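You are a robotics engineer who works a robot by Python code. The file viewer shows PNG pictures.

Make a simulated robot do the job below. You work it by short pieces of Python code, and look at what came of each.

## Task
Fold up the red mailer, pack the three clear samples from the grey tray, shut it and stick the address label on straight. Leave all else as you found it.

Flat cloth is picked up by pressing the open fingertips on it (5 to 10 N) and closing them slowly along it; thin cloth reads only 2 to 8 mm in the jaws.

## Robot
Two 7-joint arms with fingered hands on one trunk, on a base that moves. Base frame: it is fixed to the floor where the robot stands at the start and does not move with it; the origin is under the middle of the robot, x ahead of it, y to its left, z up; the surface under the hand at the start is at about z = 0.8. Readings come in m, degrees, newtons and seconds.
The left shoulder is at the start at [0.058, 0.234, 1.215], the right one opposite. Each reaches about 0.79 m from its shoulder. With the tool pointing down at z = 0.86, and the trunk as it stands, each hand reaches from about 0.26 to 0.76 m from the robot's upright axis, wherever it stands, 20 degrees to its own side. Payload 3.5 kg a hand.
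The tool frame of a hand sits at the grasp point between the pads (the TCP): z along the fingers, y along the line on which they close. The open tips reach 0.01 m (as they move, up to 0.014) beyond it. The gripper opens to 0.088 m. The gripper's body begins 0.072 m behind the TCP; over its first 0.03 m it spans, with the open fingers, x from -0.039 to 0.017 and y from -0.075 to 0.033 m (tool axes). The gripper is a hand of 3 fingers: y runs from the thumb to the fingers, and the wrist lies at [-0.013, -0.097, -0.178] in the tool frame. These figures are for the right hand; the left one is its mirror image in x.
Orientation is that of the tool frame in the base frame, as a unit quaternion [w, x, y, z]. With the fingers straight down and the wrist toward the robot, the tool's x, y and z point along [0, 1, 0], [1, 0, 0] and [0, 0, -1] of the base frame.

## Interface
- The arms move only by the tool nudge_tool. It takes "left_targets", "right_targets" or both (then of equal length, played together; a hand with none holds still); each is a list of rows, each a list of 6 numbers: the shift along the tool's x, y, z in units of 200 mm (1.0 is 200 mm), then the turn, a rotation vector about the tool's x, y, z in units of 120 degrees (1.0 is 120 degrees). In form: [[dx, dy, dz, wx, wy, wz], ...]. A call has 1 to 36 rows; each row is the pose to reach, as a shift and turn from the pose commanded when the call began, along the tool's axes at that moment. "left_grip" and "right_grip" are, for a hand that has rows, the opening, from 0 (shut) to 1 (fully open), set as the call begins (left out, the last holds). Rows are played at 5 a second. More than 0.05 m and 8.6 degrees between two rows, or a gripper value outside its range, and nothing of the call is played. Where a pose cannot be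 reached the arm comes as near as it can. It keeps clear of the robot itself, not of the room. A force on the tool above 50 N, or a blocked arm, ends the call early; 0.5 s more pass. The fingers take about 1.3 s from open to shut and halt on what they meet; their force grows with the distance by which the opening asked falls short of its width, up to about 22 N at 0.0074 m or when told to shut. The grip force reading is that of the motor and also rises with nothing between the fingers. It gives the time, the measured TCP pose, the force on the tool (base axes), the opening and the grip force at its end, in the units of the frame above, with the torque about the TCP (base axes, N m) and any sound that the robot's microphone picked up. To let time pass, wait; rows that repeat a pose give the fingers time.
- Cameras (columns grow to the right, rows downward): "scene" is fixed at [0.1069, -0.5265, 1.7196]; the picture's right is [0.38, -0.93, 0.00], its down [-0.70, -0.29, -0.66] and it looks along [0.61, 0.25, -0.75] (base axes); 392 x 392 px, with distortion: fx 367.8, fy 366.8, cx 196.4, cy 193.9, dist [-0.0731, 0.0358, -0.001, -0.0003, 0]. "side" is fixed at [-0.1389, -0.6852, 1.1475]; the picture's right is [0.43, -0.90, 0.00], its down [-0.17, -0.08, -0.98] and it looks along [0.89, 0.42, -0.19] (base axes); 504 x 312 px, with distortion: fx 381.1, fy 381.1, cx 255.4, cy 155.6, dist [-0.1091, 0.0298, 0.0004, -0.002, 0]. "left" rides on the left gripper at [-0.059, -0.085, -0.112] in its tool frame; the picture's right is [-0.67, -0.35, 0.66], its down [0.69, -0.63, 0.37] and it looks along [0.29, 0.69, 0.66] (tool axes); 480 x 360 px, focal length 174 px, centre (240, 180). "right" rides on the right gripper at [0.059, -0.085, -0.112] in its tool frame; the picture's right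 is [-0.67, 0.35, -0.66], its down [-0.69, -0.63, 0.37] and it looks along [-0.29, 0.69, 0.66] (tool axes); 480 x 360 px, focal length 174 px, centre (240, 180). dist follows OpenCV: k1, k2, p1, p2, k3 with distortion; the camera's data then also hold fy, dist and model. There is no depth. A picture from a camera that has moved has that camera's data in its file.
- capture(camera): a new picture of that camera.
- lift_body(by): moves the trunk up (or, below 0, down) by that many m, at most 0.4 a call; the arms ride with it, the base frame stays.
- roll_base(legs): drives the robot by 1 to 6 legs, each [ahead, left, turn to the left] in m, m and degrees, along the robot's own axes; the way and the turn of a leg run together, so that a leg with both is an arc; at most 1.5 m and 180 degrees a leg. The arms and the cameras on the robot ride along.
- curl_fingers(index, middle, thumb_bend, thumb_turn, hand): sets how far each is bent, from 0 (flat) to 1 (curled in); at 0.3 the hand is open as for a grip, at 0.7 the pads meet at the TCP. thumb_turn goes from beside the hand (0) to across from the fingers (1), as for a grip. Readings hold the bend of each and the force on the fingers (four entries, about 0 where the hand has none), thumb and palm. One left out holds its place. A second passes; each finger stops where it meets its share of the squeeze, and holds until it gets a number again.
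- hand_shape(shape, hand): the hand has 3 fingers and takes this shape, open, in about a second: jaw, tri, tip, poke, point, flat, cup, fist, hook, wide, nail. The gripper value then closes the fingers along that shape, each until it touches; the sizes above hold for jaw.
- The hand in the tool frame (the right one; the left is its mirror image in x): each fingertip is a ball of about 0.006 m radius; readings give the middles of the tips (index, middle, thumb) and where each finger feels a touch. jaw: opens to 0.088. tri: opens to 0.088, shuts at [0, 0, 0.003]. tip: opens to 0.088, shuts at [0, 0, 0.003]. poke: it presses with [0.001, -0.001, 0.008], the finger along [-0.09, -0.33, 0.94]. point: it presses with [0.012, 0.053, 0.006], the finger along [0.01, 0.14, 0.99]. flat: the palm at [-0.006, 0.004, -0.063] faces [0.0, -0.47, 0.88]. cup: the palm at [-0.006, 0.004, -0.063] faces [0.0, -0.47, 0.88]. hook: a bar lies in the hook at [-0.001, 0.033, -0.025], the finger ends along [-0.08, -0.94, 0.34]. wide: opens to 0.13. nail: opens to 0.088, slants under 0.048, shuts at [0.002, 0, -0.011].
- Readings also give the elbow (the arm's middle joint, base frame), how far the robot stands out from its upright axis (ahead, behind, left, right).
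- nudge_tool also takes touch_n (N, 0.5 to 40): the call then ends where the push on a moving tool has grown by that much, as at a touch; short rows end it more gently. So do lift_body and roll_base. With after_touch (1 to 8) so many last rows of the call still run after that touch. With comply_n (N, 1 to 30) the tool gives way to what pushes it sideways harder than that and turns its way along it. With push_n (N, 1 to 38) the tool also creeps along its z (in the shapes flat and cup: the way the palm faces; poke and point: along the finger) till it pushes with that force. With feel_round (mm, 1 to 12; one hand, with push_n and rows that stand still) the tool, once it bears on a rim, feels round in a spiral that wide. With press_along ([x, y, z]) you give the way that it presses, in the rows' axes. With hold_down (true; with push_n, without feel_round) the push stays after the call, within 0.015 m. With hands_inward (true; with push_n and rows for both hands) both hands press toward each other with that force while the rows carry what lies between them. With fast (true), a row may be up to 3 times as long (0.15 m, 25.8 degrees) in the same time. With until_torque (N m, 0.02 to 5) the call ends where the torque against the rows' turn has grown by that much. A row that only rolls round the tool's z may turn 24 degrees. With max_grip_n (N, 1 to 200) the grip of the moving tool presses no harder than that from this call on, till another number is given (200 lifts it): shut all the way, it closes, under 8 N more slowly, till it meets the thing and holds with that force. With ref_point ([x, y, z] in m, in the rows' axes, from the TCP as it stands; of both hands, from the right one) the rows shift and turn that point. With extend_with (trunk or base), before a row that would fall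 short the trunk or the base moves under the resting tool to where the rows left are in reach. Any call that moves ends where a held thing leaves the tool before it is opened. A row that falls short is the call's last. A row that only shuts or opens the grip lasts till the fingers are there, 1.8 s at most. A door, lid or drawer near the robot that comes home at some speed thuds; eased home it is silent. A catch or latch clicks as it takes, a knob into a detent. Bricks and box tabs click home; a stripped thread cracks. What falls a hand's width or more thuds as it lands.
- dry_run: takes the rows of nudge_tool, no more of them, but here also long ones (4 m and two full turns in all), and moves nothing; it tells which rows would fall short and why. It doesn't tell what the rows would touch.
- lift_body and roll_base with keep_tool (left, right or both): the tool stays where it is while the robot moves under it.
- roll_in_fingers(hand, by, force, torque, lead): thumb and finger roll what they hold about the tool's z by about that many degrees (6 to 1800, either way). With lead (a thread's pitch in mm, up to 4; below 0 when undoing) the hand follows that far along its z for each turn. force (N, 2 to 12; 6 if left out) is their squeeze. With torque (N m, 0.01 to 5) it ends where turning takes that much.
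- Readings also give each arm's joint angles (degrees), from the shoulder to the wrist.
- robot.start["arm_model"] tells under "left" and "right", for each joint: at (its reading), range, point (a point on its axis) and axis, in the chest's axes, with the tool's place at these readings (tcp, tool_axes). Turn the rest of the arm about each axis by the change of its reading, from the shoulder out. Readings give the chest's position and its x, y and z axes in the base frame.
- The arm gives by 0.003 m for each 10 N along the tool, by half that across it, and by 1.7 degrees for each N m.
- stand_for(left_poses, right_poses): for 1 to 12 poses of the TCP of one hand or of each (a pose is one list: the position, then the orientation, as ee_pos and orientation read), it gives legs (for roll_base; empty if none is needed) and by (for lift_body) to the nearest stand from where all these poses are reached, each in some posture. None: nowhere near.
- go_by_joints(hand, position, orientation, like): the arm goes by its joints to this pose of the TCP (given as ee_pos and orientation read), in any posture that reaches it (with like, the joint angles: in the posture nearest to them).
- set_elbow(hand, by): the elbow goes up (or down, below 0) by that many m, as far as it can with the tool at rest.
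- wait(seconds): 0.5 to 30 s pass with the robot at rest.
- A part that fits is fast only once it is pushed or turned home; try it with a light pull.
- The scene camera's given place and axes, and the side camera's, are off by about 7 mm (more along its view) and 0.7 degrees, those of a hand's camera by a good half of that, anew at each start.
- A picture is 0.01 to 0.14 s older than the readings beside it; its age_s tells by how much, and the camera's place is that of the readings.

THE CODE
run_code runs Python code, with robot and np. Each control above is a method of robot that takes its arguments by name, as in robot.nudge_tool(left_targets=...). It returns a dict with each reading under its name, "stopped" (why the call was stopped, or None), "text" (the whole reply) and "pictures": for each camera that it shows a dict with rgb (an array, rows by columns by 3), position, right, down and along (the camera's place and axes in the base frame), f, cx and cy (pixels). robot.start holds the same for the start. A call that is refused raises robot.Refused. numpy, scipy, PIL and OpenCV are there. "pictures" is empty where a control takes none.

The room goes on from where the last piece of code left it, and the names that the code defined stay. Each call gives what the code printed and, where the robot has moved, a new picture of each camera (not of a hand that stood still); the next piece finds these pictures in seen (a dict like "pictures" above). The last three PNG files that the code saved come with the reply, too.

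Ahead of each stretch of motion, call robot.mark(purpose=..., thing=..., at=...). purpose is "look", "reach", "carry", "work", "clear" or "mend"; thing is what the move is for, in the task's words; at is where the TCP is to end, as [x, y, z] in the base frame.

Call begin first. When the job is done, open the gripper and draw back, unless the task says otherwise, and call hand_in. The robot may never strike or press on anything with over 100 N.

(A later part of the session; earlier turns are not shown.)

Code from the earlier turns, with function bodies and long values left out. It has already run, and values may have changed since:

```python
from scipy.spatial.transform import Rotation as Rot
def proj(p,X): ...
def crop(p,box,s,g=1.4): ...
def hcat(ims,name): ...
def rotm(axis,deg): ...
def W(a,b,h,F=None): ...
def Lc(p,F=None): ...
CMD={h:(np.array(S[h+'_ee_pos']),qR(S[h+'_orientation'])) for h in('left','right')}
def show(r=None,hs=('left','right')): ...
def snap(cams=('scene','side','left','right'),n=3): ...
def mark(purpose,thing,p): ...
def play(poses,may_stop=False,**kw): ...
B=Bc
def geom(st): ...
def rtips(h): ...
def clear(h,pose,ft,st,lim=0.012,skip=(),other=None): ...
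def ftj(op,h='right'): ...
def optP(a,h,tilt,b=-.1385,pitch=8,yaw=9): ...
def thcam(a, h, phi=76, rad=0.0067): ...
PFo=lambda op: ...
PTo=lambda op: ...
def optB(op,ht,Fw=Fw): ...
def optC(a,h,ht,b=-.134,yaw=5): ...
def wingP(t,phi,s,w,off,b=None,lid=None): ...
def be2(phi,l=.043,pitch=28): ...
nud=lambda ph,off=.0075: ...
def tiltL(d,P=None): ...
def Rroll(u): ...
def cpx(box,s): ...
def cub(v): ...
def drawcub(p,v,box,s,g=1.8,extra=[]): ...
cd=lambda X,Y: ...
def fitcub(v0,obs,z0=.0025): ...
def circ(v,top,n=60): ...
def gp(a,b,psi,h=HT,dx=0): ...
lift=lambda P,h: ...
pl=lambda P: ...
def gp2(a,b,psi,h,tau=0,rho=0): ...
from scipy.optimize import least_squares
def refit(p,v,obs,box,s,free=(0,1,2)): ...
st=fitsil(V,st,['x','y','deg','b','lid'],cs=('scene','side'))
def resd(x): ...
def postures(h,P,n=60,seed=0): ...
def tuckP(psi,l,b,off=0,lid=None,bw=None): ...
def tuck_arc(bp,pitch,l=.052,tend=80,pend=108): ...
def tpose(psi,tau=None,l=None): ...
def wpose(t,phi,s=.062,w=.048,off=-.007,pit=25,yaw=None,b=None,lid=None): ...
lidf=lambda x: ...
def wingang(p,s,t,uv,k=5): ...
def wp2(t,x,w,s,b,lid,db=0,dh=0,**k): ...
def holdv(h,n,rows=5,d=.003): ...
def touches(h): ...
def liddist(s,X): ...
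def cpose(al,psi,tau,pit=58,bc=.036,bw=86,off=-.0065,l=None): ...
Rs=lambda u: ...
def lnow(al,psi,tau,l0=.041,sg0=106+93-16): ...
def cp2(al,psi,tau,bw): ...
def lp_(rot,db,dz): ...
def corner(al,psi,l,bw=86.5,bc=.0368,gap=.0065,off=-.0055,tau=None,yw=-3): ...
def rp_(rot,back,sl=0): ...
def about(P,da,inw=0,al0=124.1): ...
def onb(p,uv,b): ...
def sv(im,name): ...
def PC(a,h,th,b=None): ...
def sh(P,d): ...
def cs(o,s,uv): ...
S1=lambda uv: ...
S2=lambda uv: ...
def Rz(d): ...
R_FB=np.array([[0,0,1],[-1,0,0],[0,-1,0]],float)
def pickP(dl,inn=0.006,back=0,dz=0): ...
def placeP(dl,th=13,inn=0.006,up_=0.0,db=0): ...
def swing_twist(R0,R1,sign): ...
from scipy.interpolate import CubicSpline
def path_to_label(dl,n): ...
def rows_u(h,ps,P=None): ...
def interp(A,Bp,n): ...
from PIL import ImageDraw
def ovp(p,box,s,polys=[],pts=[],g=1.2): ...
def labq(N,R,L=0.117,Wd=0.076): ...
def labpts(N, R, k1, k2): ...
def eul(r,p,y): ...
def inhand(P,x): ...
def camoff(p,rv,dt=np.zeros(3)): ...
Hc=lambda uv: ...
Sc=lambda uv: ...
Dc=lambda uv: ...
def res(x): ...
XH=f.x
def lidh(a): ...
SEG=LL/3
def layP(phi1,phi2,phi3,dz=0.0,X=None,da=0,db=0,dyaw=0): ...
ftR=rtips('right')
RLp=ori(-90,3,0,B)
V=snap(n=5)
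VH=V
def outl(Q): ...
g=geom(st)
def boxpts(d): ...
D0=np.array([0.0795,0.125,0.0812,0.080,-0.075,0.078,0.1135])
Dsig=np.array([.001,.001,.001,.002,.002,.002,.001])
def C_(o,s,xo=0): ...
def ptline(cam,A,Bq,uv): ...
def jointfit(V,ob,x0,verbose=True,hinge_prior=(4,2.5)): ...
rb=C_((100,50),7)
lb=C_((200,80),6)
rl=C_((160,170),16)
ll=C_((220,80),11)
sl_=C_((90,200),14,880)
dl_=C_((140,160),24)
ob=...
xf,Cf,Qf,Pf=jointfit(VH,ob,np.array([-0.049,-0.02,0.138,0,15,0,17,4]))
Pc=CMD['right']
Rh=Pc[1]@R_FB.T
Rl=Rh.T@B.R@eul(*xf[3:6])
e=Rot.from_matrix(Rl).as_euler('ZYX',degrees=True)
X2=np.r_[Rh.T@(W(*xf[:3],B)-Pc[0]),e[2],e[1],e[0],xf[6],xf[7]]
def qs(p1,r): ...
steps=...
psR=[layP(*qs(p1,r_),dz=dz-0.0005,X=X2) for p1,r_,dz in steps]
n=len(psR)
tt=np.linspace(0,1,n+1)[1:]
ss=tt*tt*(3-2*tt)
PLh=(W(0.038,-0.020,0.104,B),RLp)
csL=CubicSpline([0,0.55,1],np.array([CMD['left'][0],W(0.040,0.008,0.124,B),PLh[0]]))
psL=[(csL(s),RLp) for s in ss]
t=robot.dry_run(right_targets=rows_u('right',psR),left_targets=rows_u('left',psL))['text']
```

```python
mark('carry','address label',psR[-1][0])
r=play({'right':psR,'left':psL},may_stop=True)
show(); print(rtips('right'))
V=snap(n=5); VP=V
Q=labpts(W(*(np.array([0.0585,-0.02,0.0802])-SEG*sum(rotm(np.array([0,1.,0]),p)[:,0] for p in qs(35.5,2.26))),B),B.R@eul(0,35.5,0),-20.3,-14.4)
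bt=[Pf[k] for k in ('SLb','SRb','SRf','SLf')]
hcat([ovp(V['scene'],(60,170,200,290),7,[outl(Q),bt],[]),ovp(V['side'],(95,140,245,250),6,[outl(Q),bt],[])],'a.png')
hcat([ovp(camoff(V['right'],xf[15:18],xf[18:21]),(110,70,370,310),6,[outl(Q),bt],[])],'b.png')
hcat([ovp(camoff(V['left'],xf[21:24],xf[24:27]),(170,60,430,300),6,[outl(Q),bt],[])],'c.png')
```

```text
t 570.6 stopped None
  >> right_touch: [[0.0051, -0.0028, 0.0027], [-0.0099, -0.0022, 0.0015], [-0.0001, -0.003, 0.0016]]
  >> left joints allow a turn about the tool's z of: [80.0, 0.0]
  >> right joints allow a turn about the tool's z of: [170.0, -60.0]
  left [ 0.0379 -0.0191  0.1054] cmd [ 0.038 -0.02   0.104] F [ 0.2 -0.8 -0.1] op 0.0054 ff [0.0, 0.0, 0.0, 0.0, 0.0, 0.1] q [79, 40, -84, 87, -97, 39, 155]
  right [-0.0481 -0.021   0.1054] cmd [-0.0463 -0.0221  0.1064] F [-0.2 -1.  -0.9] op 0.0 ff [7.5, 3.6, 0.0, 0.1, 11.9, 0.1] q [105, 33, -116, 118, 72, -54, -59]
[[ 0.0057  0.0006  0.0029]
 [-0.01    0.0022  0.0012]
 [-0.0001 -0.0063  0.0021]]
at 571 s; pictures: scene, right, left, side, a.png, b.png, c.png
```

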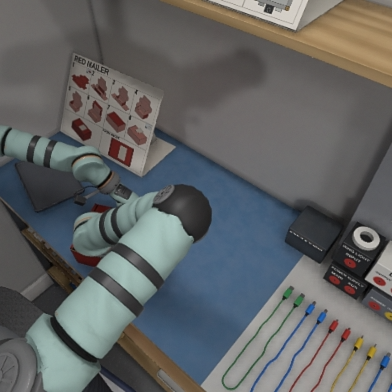

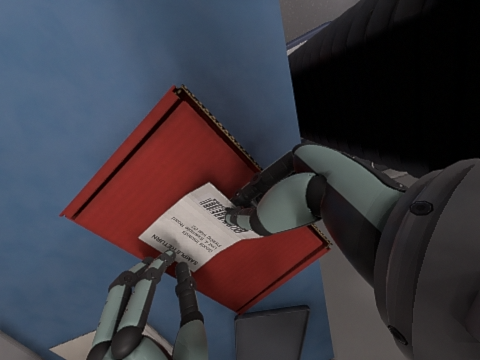

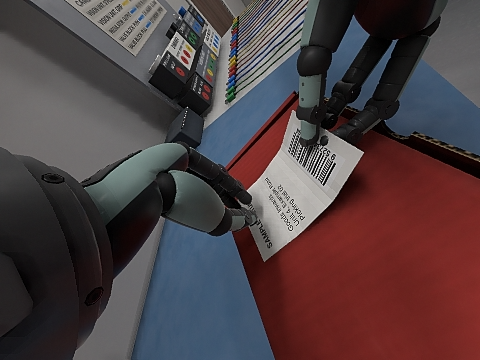

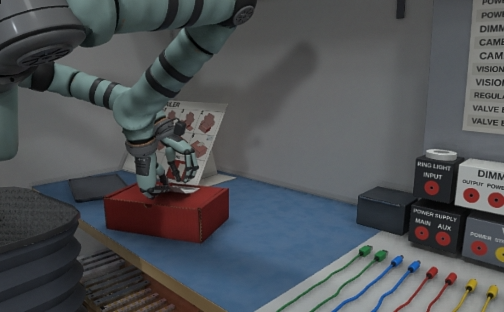

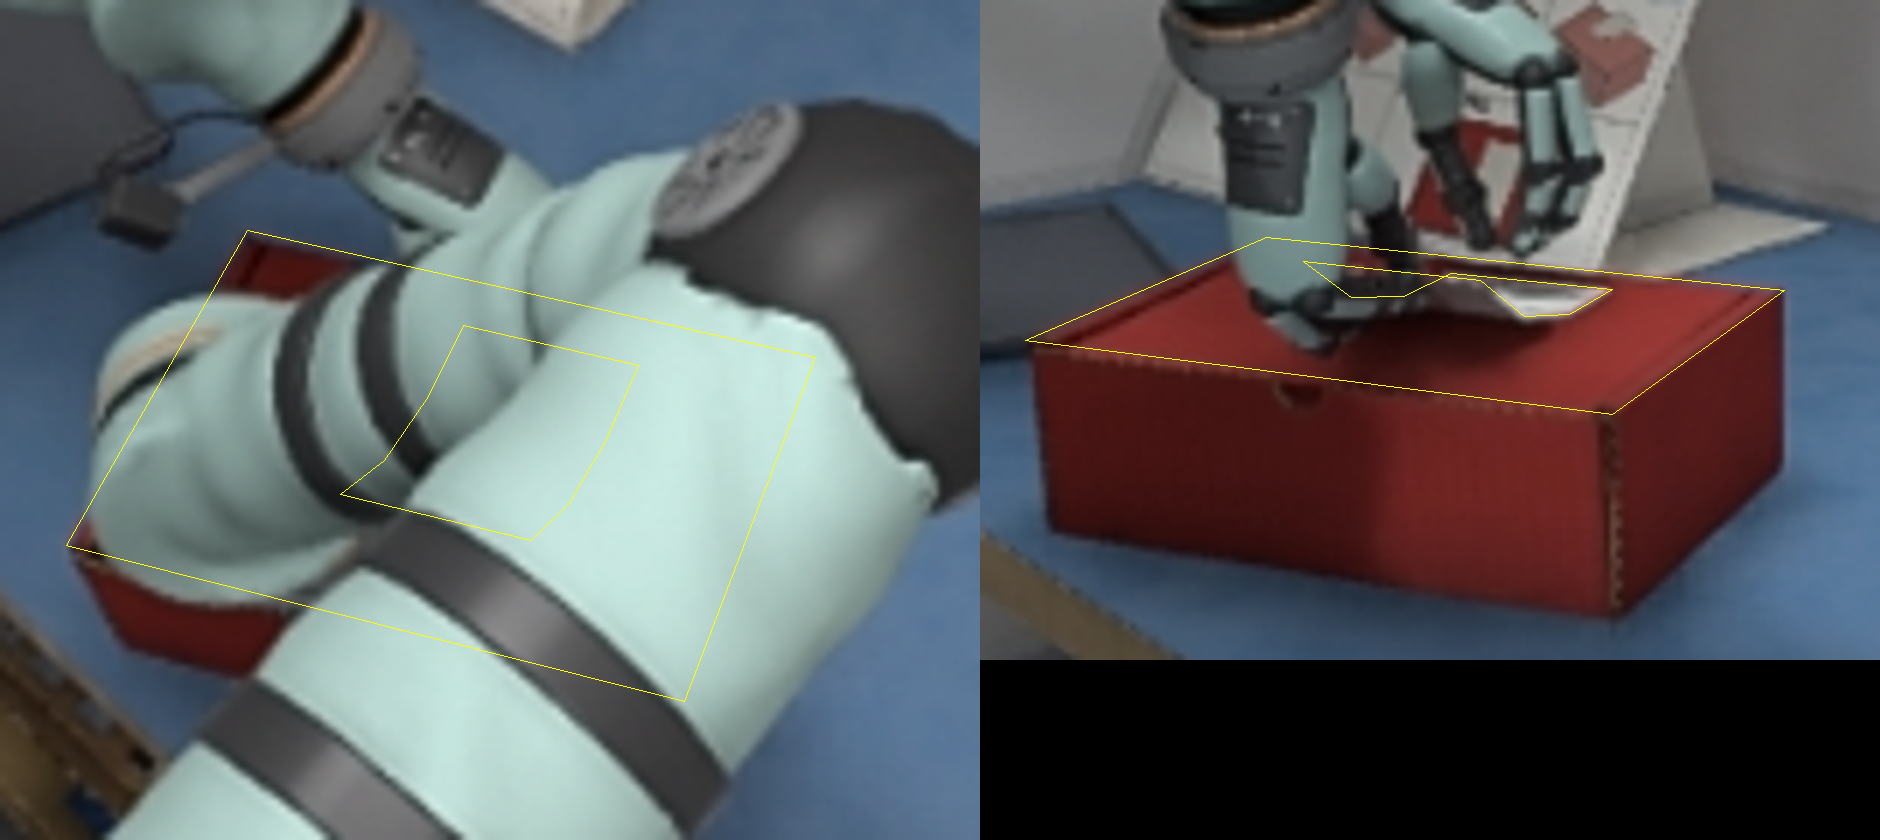

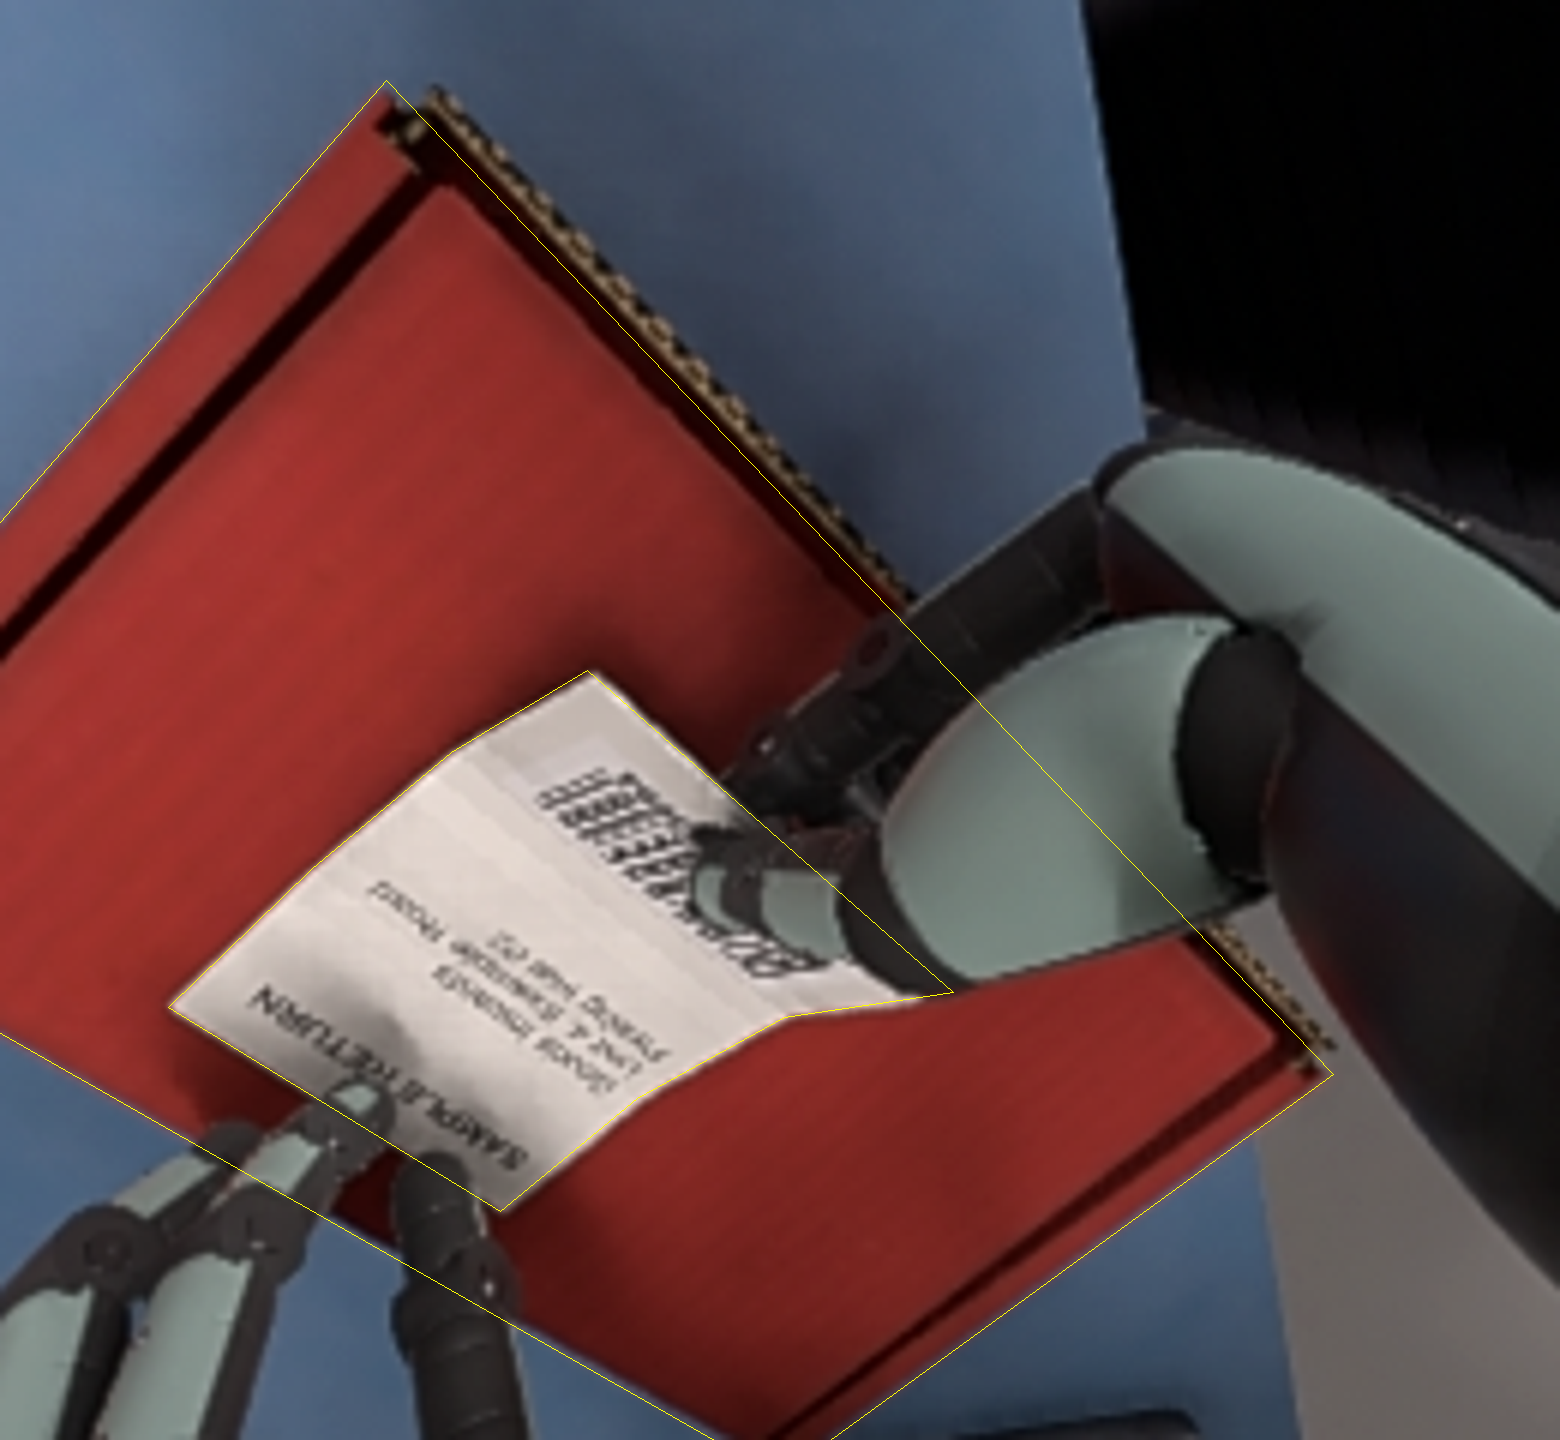

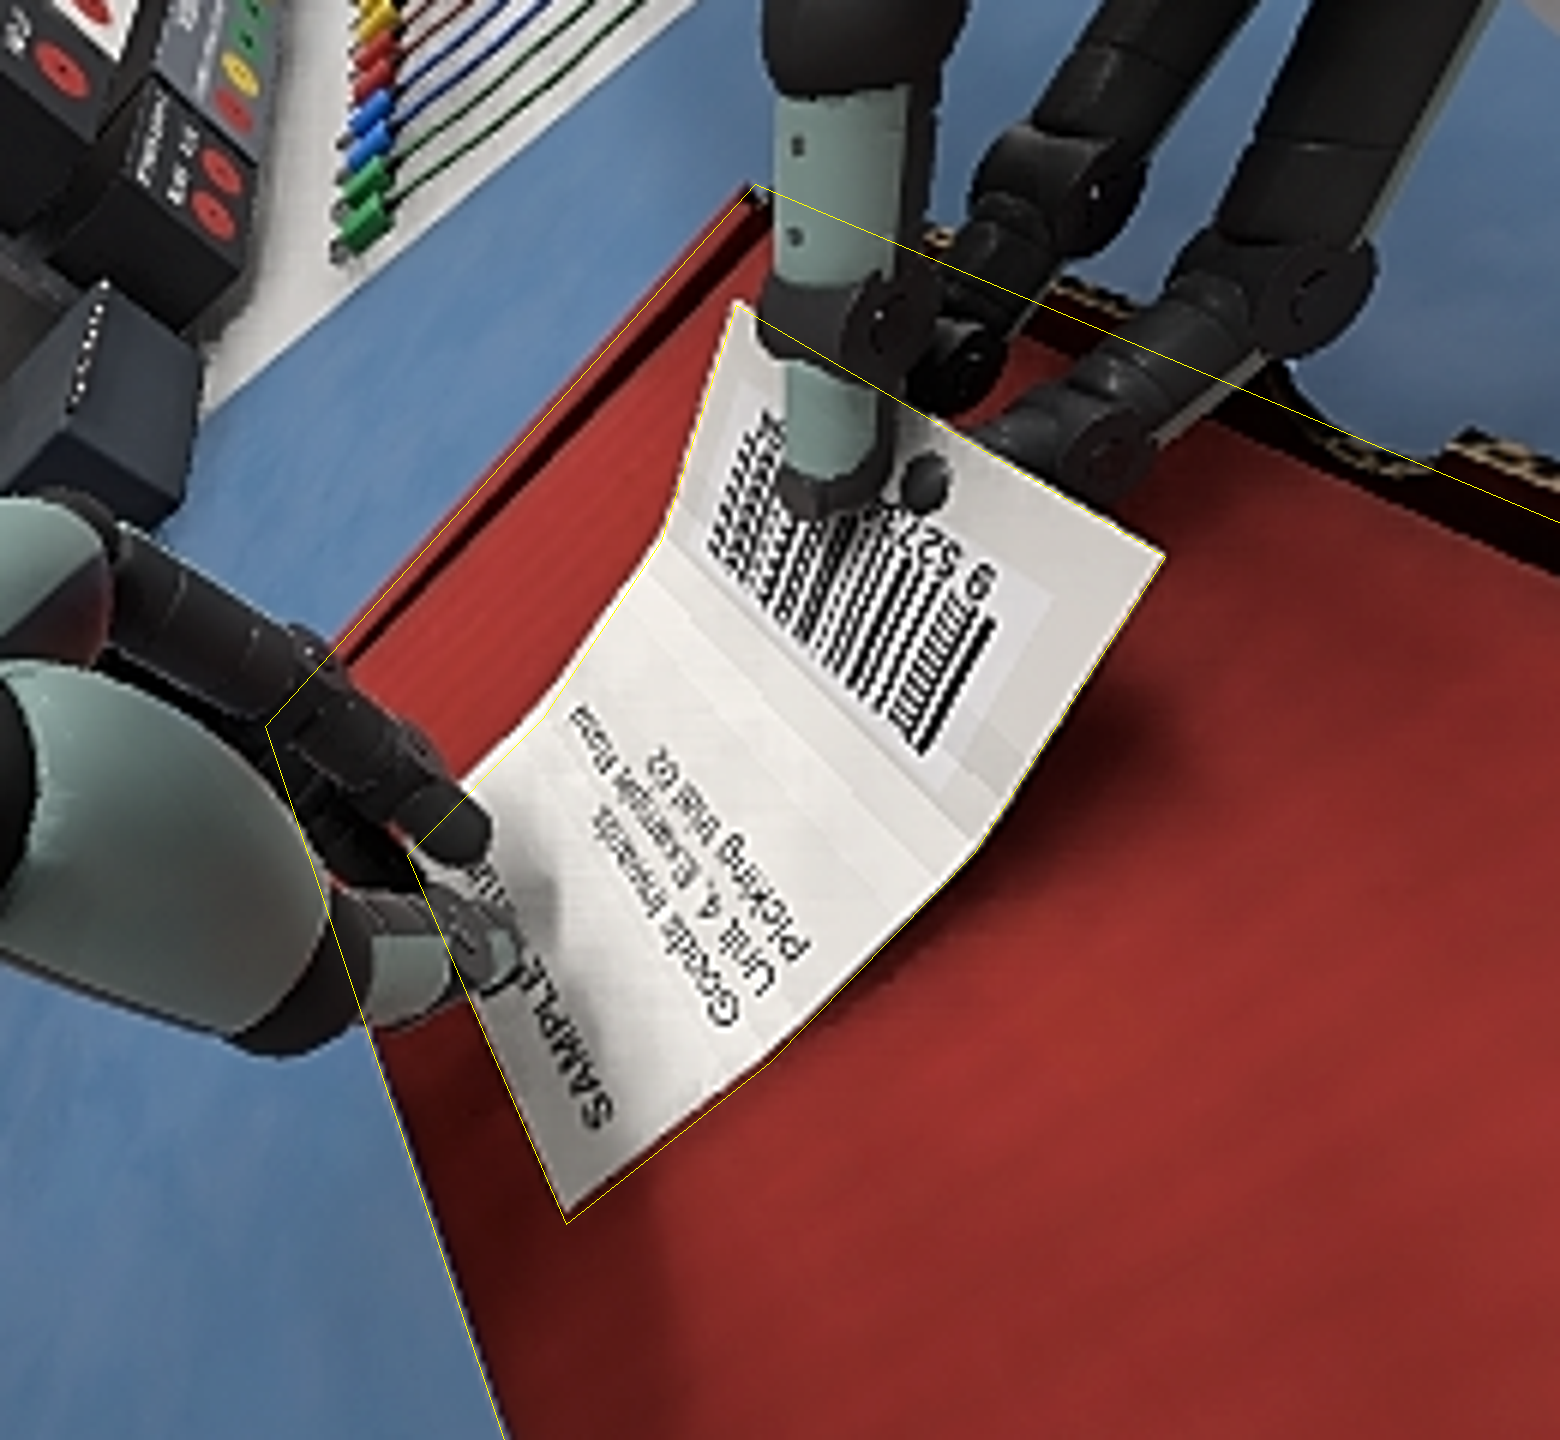

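```python
PLp=(W(0.038,-0.020,0.0915,B),RLp)
mark('work','address label',PLp[0])
r=play({'left':[(W(0.038,-0.020,h_,B),RLp) for h_ in (0.099,0.0945,0.0915)]},may_stop=True)
show(hs=('left',))
holdv('left',5)
show()
V=snap(n=3)
hcat([ovp(camoff(V['right'],xf[15:18],xf[18:21]),(110,140,310,310),5,[outl(Q),bt],[]),ovp(camoff(V['left'],xf[21:24],xf[24:27]),(210,90,400,280),5,[outl(Q),bt],[])],'a.png')
```

```text
t 571.5 stopped None
  >> right_touch: [[0.0049, -0.0024, 0.003], [-0.0103, -0.0025, 0.0014], [0.0001, -0.0031, 0.0017]]
  >> left joints allow a turn about the tool's z of: [80.0, -10.0]
  left [ 0.0395 -0.0207  0.092 ] cmd [ 0.038  -0.02    0.0915] F [-0.3  0.1 -0.6] op 0.0054 ff [0.0, 0.0, 0.0, 0.1, 0.0, 0.0] q [78, 39, -85, 86, -97, 38, 154]
t 572.6 stopped None
  >> left_mean force: [0.03, 0.85, 6.34]
  >> left_still pressing with: 5
  >> left_touch: [-, -, [-0.0033, -0.0121, 0.01]]
  >> right_mean force: [0.09, 0.0, 0.41]
  >> right_touch: [[0.0049, -0.003, 0.003], [-0.0095, -0.0021, 0.0006], [0.0001, -0.003, 0.0026]]
  >> left joints allow a turn about the tool's z of: [80.0, -10.0]
  left [ 0.038 -0.019  0.089] cmd [ 0.0382 -0.0193  0.088 ] F [-1.6  1.9  3.4] op 0.0059 ff [0.0, 0.0, 0.0, 0.1, 4.6, 0.0] q [77, 39, -85, 85, -97, 38, 153]
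  right [-0.0485 -0.0208  0.1054] cmd [-0.0463 -0.0221  0.1064] F [-0.3  0.3 -0.4] op 0.0 ff [8.1, 3.8, 0.1, 0.0, 12.1, 0.1] q [105, 33, -116, 118, 72, -54, -59]
at 573 s; pictures: scene, left, side, a.png
```

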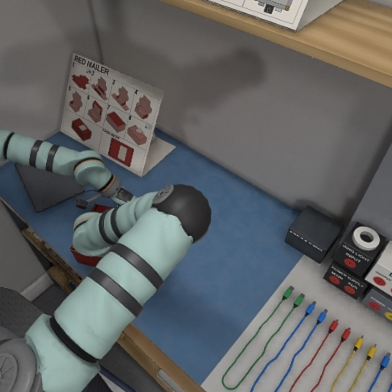

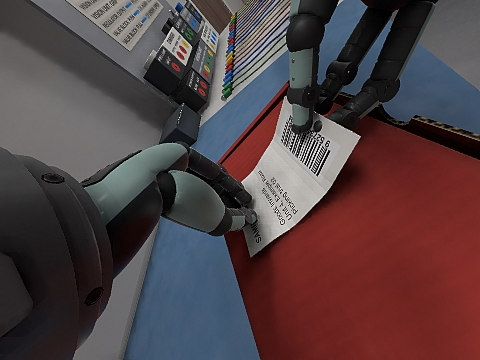

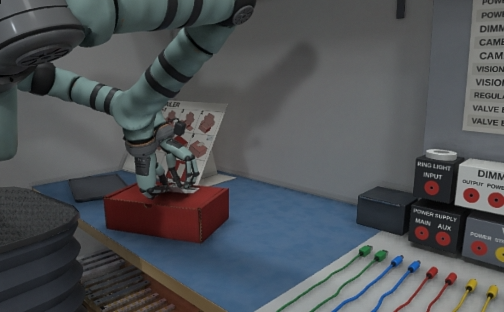

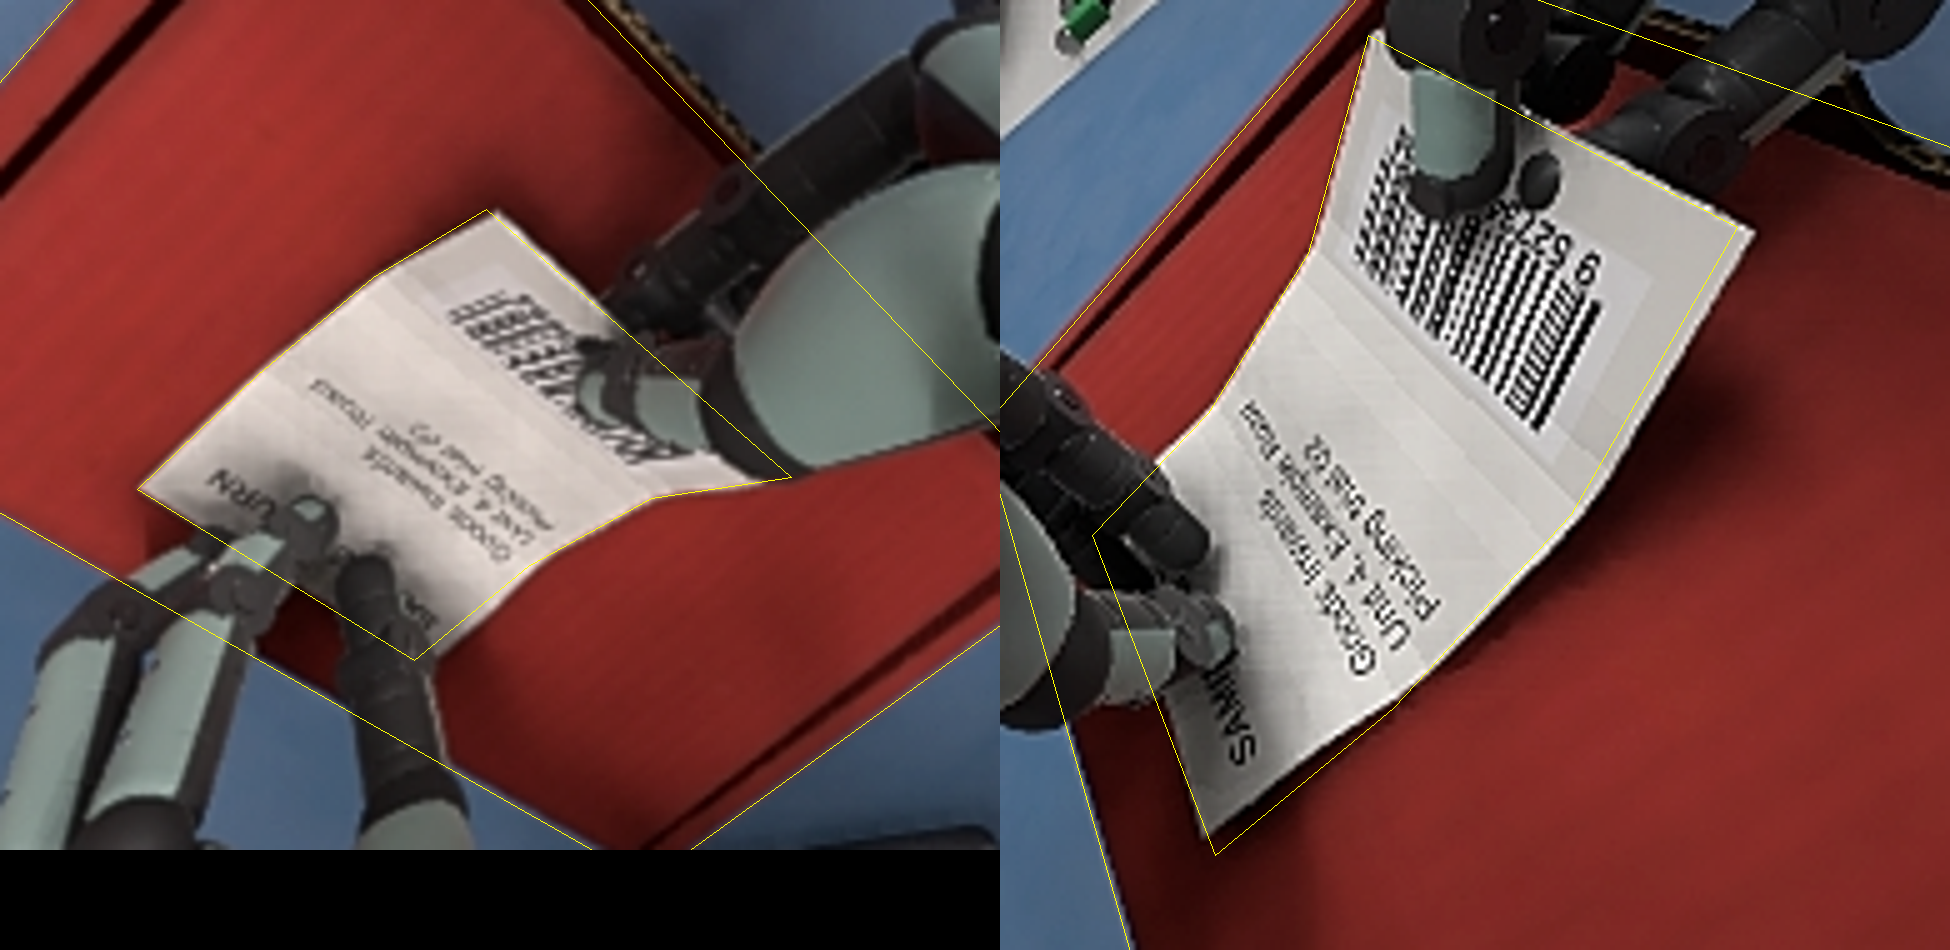

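```python
V=snap(n=5); VQ=V
def edgepts(p,A,Bq,ts,chan,rad=3.5):
    # subpixel strongest edge across the projected segment A-B
    from scipy.ndimage import map_coordinates, gaussian_filter
    im=np.array(p['rgb'],float); g=gaussian_filter(im@np.array(chan,float),0.6)
    a=np.ravel(proj(p,A)); b=np.ravel(proj(p,Bq)); t=(b-a)/np.linalg.norm(b-a); nn=np.array([-t[1],t[0]]); out=[]
    for s in ts:
        c=np.ravel(proj(p,A+(Bq-A)*s)); 
        if not(6<c[0]<im.shape[1]-6 and 6<c[1]<im.shape[0]-6): continue
        ds=np.arange(-rad-1,rad+1.01,0.1); prof=0
        for k in (-1.5,-.75,0,.75,1.5):
            pts=c[None]+ds[:,None]*nn+k*t; prof=prof+map_coordinates(g,[pts[:,1],pts[:,0]],order=1)/5
        d=np.abs(prof[10:]-prof[:-10]); i=np.argmax(d); lo,hi=max(i-6,0),min(i+7,len(d))
        w=np.maximum(d[lo:hi]-0.6*d[i],0); off=(ds[5:-5][lo:hi]*w).sum()/w.sum()
        if d[i]>10: out.append(c+off*nn)
    return out
WH=(0,0.5,0.5); RB=(1,0,-1)
def autoobs(V,C,P,spec):
    ob=[]
    for c,k,ts,ch,rad in spec:
        for uv in edgepts(C[c],P[k[0]],P[k[1]],ts,ch,rad): ob.append((c,k,uv,0.8 if c in('left','right') else 1.5))
    return ob
L3=(.2,.5,.8)
spec=[('right',('3R','2R'),L3,WH,4),('right',('2R','1R'),L3,WH,4),('right',('1R','0R'),L3,WH,4),('right',('0R','0L'),(.08,.18,.28),WH,4),('right',('3R','3L'),(.06,.12,.18),WH,4),('right',('3L','2L'),(.3,.55,.8),WH,4),('right',('2L','1L'),L3,WH,4),('right',('1L','0L'),(.2,.4),WH,4),
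('right',('SRb','SRf'),np.linspace(.1,.9,6),RB,4),('right',('LRb','LLb'),(.05,.1,.15,.2,.75,.82,.9),RB,4),('right',('SLb','SLf'),np.linspace(.1,.85,6),RB,4),('right',('LRf','LLf'),(.05,.12,.2,.27,.9),(1,0,0),3),
('left',('3L','2L'),L3,WH,5),('left',('2L','1L'),L3,WH,4),('left',('1L','0L'),L3,WH,5),('left',('0L','0R'),(.08,.16,.25),WH,4),('left',('0R','1R'),L3,WH,4),('left',('1R','2R'),L3,WH,4),('left',('2R','3R'),(.15,.35),WH,4),('left',('3L','3R'),(.06,.12,.18),WH,4),
('left',('SRb','SRf'),(.15,.25,.35,.5,.65,.8),RB,4),('left',('LRb','LLb'),np.linspace(.52,.85,6),RB,4),('left',('LRf','LLf'),np.linspace(.52,.9,6),(1,0,0),4)]
Cc={'right':camoff(V['right'],xf[15:18],xf[18:21]),'left':camoff(V['left'],xf[21:24],xf[24:27]),'scene':V['scene'],'side':V['side']}
Pp=dict(Pf)
for i in range(4): Pp[f'{i}L']=Q[i,0]; Pp[f'{i}R']=Q[i,1]
ob=autoobs(V,Cc,Pp,spec)
D0=np.array(xf[8:15]); Dsig=Dsig*0.6
x0=np.r_[Lc((Q[0,0]+Q[0,1])/2,B),0,35.5,0,-20.3,-14.4]
xg,Cg,Qg,Pg_=jointfit(V,ob,x0,hinge_prior=(-14,8))
def ovo(c,box,s):
    im=ovp(Cg[c],box,s,[outl(Qg),[Pg_[k] for k in ('SLb','SRb','SRf','SLf')]],[]); d=ImageDraw.Draw(im)
    for cc,k,uv,w in ob:
        if cc==c: u,v=(uv[0]-box[0]+.5)*s,(uv[1]-box[1]+.5)*s; d.ellipse([u-2,v-2,u+2,v+2],outline=(0,255,0))
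    return im
hcat([ovo('right',(50,70,350,330),6)],'a.png'); hcat([ovo('left',(180,70,480,360),5)],'b.png')
```

```text
label [ -0.0523  -0.0185   0.1153   0.115   40.1354  -1.4208 -26.7857 -16.2205] 
  sd [0.001  0.0008 0.0011 0.5192 1.3808 0.5117 2.0772 2.5351]
box [ 0.0811  0.1248  0.08    0.0784 -0.0788  0.0782  0.1133]
cams [[-0.0306 -0.5624  0.4196  0.      0.0018 -0.0002]
 [-0.5982  0.4093  0.3938 -0.001  -0.0024 -0.0014]
 [ 0.      0.      0.      0.      0.      0.    ]
 [ 0.      0.      0.      0.      0.      0.    ]]
ri:('3R', '2R')=[-0.1] ri:('3R', '2R')=[-0.2] ri:('3R', '2R')=[-0.4] ri:('2R', '1R')=[-0.4] ri:('2R', '1R')=[-0.2] ri:('2R', '1R')=[-0.3] ri:('1R', '0R')=[0.2] ri:('1R', '0R')=[-0.1] ri:('1R', '0R')=[-0.4] ri:('0R', '0L')=[0.1] ri:('0R', '0L')=[0.1] ri:('0R', '0L')=[0.1] ri:('3R', '3L')=[-0.4] ri:('3R', '3L')=[-0.4] ri:('3R', '3L')=[-0.5] ri:('3L', '2L')=[1.5] ri:('3L', '2L')=[1.6] ri:('3L', '2L')=[1.] ri:('2L', '1L')=[0.] ri:('2L', '1L')=[0.] ri:('2L', '1L')=[-0.] ri:('1L', '0L')=[0.2] ri:('1L', '0L')=[-0.4] ri:('SRb', 'SRf')=[-0.4] ri:('SRb', 'SRf')=[-0.1] ri:('SRb', 'SRf')=[0.] ri:('SRb', 'SRf')=[0.1] ri:('SRb', 'SRf')=[0.2] ri:('SRb', 'SRf')=[0.2] ri:('LRb', 'LLb')=[0.3] ri:('LRb', 'LLb')=[0.2] ri:('LRb', 'LLb')=[0.1] ri:('LRb', 'LLb')=[0.3] ri:('LRb', 'LLb')=[-0.1] ri:('LRb', 'LLb')=[0.] ri:('LRb', 'LLb')=[-0.] ri:('SLb', 'SLf')=[-0.2] ri:('SLb', 'SLf')=[-0.2] ri:('SLb', 'SLf')=[-0.1] ri:('SLb', 'SLf')=[-0.1] ri:('SLb', 'SLf')=[-0.1] ri:('SLb', 'SLf')=[-0.1] ri:('LRf', 'LLf')=[-0.] ri:('LRf', 'LLf')=[-0.] ri:('LRf', 'LLf')=[0.2] ri:('LRf', 'LLf')=[0.2] ri:('LRf', 'LLf')=[-0.1] le:('3L', '2L')=[-0.8] le:('3L', '2L')=[-1.2] le:('3L', '2L')=[-1.2] le:('2L', '1L')=[0.4] le:('2L', '1L')=[0.4] le:('2L', '1L')=[0.] le:('1L', '0L')=[0.2] le:('1L',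 '0L')=[0.6] le:('1L', '0L')=[1.2] le:('0L', '0R')=[0.2] le:('0L', '0R')=[-0.2] le:('0L', '0R')=[-0.5] le:('0R', '1R')=[0.3] le:('0R', '1R')=[1.] le:('0R', '1R')=[1.4] le:('1R', '2R')=[0.7] le:('1R', '2R')=[0.3] le:('1R', '2R')=[-0.3] le:('2R', '3R')=[-0.9] le:('2R', '3R')=[-0.9] le:('3L', '3R')=[-0.5] le:('3L', '3R')=[0.] le:('3L', '3R')=[0.5] le:('SRb', 'SRf')=[-0.2] le:('SRb', 'SRf')=[0.] le:('SRb', 'SRf')=[0.] le:('SRb', 'SRf')=[0.] le:('SRb', 'SRf')=[0.1] le:('SRb', 'SRf')=[0.1] le:('LRb', 'LLb')=[-0.2] le:('LRb', 'LLb')=[-0.2] le:('LRb', 'LLb')=[-0.2] le:('LRb', 'LLb')=[-0.] le:('LRb', 'LLb')=[0.1] le:('LRf', 'LLf')=[0.3] le:('LRf', 'LLf')=[0.] le:('LRf', 'LLf')=[-0.5] 
[[[-0.0513, 0.0195, 0.1154], [-0.0533, -0.0564, 0.1153]], [[-0.0215, 0.0188, 0.0902], [-0.0235, -0.0572, 0.0901]], [[0.0164, 0.0178, 0.0812], [0.0144, -0.0582, 0.0811]], [[0.0554, 0.0168, 0.0832], [0.0534, -0.0592, 0.0831]]]
at 573 s; pictures: a.png, b.png
```

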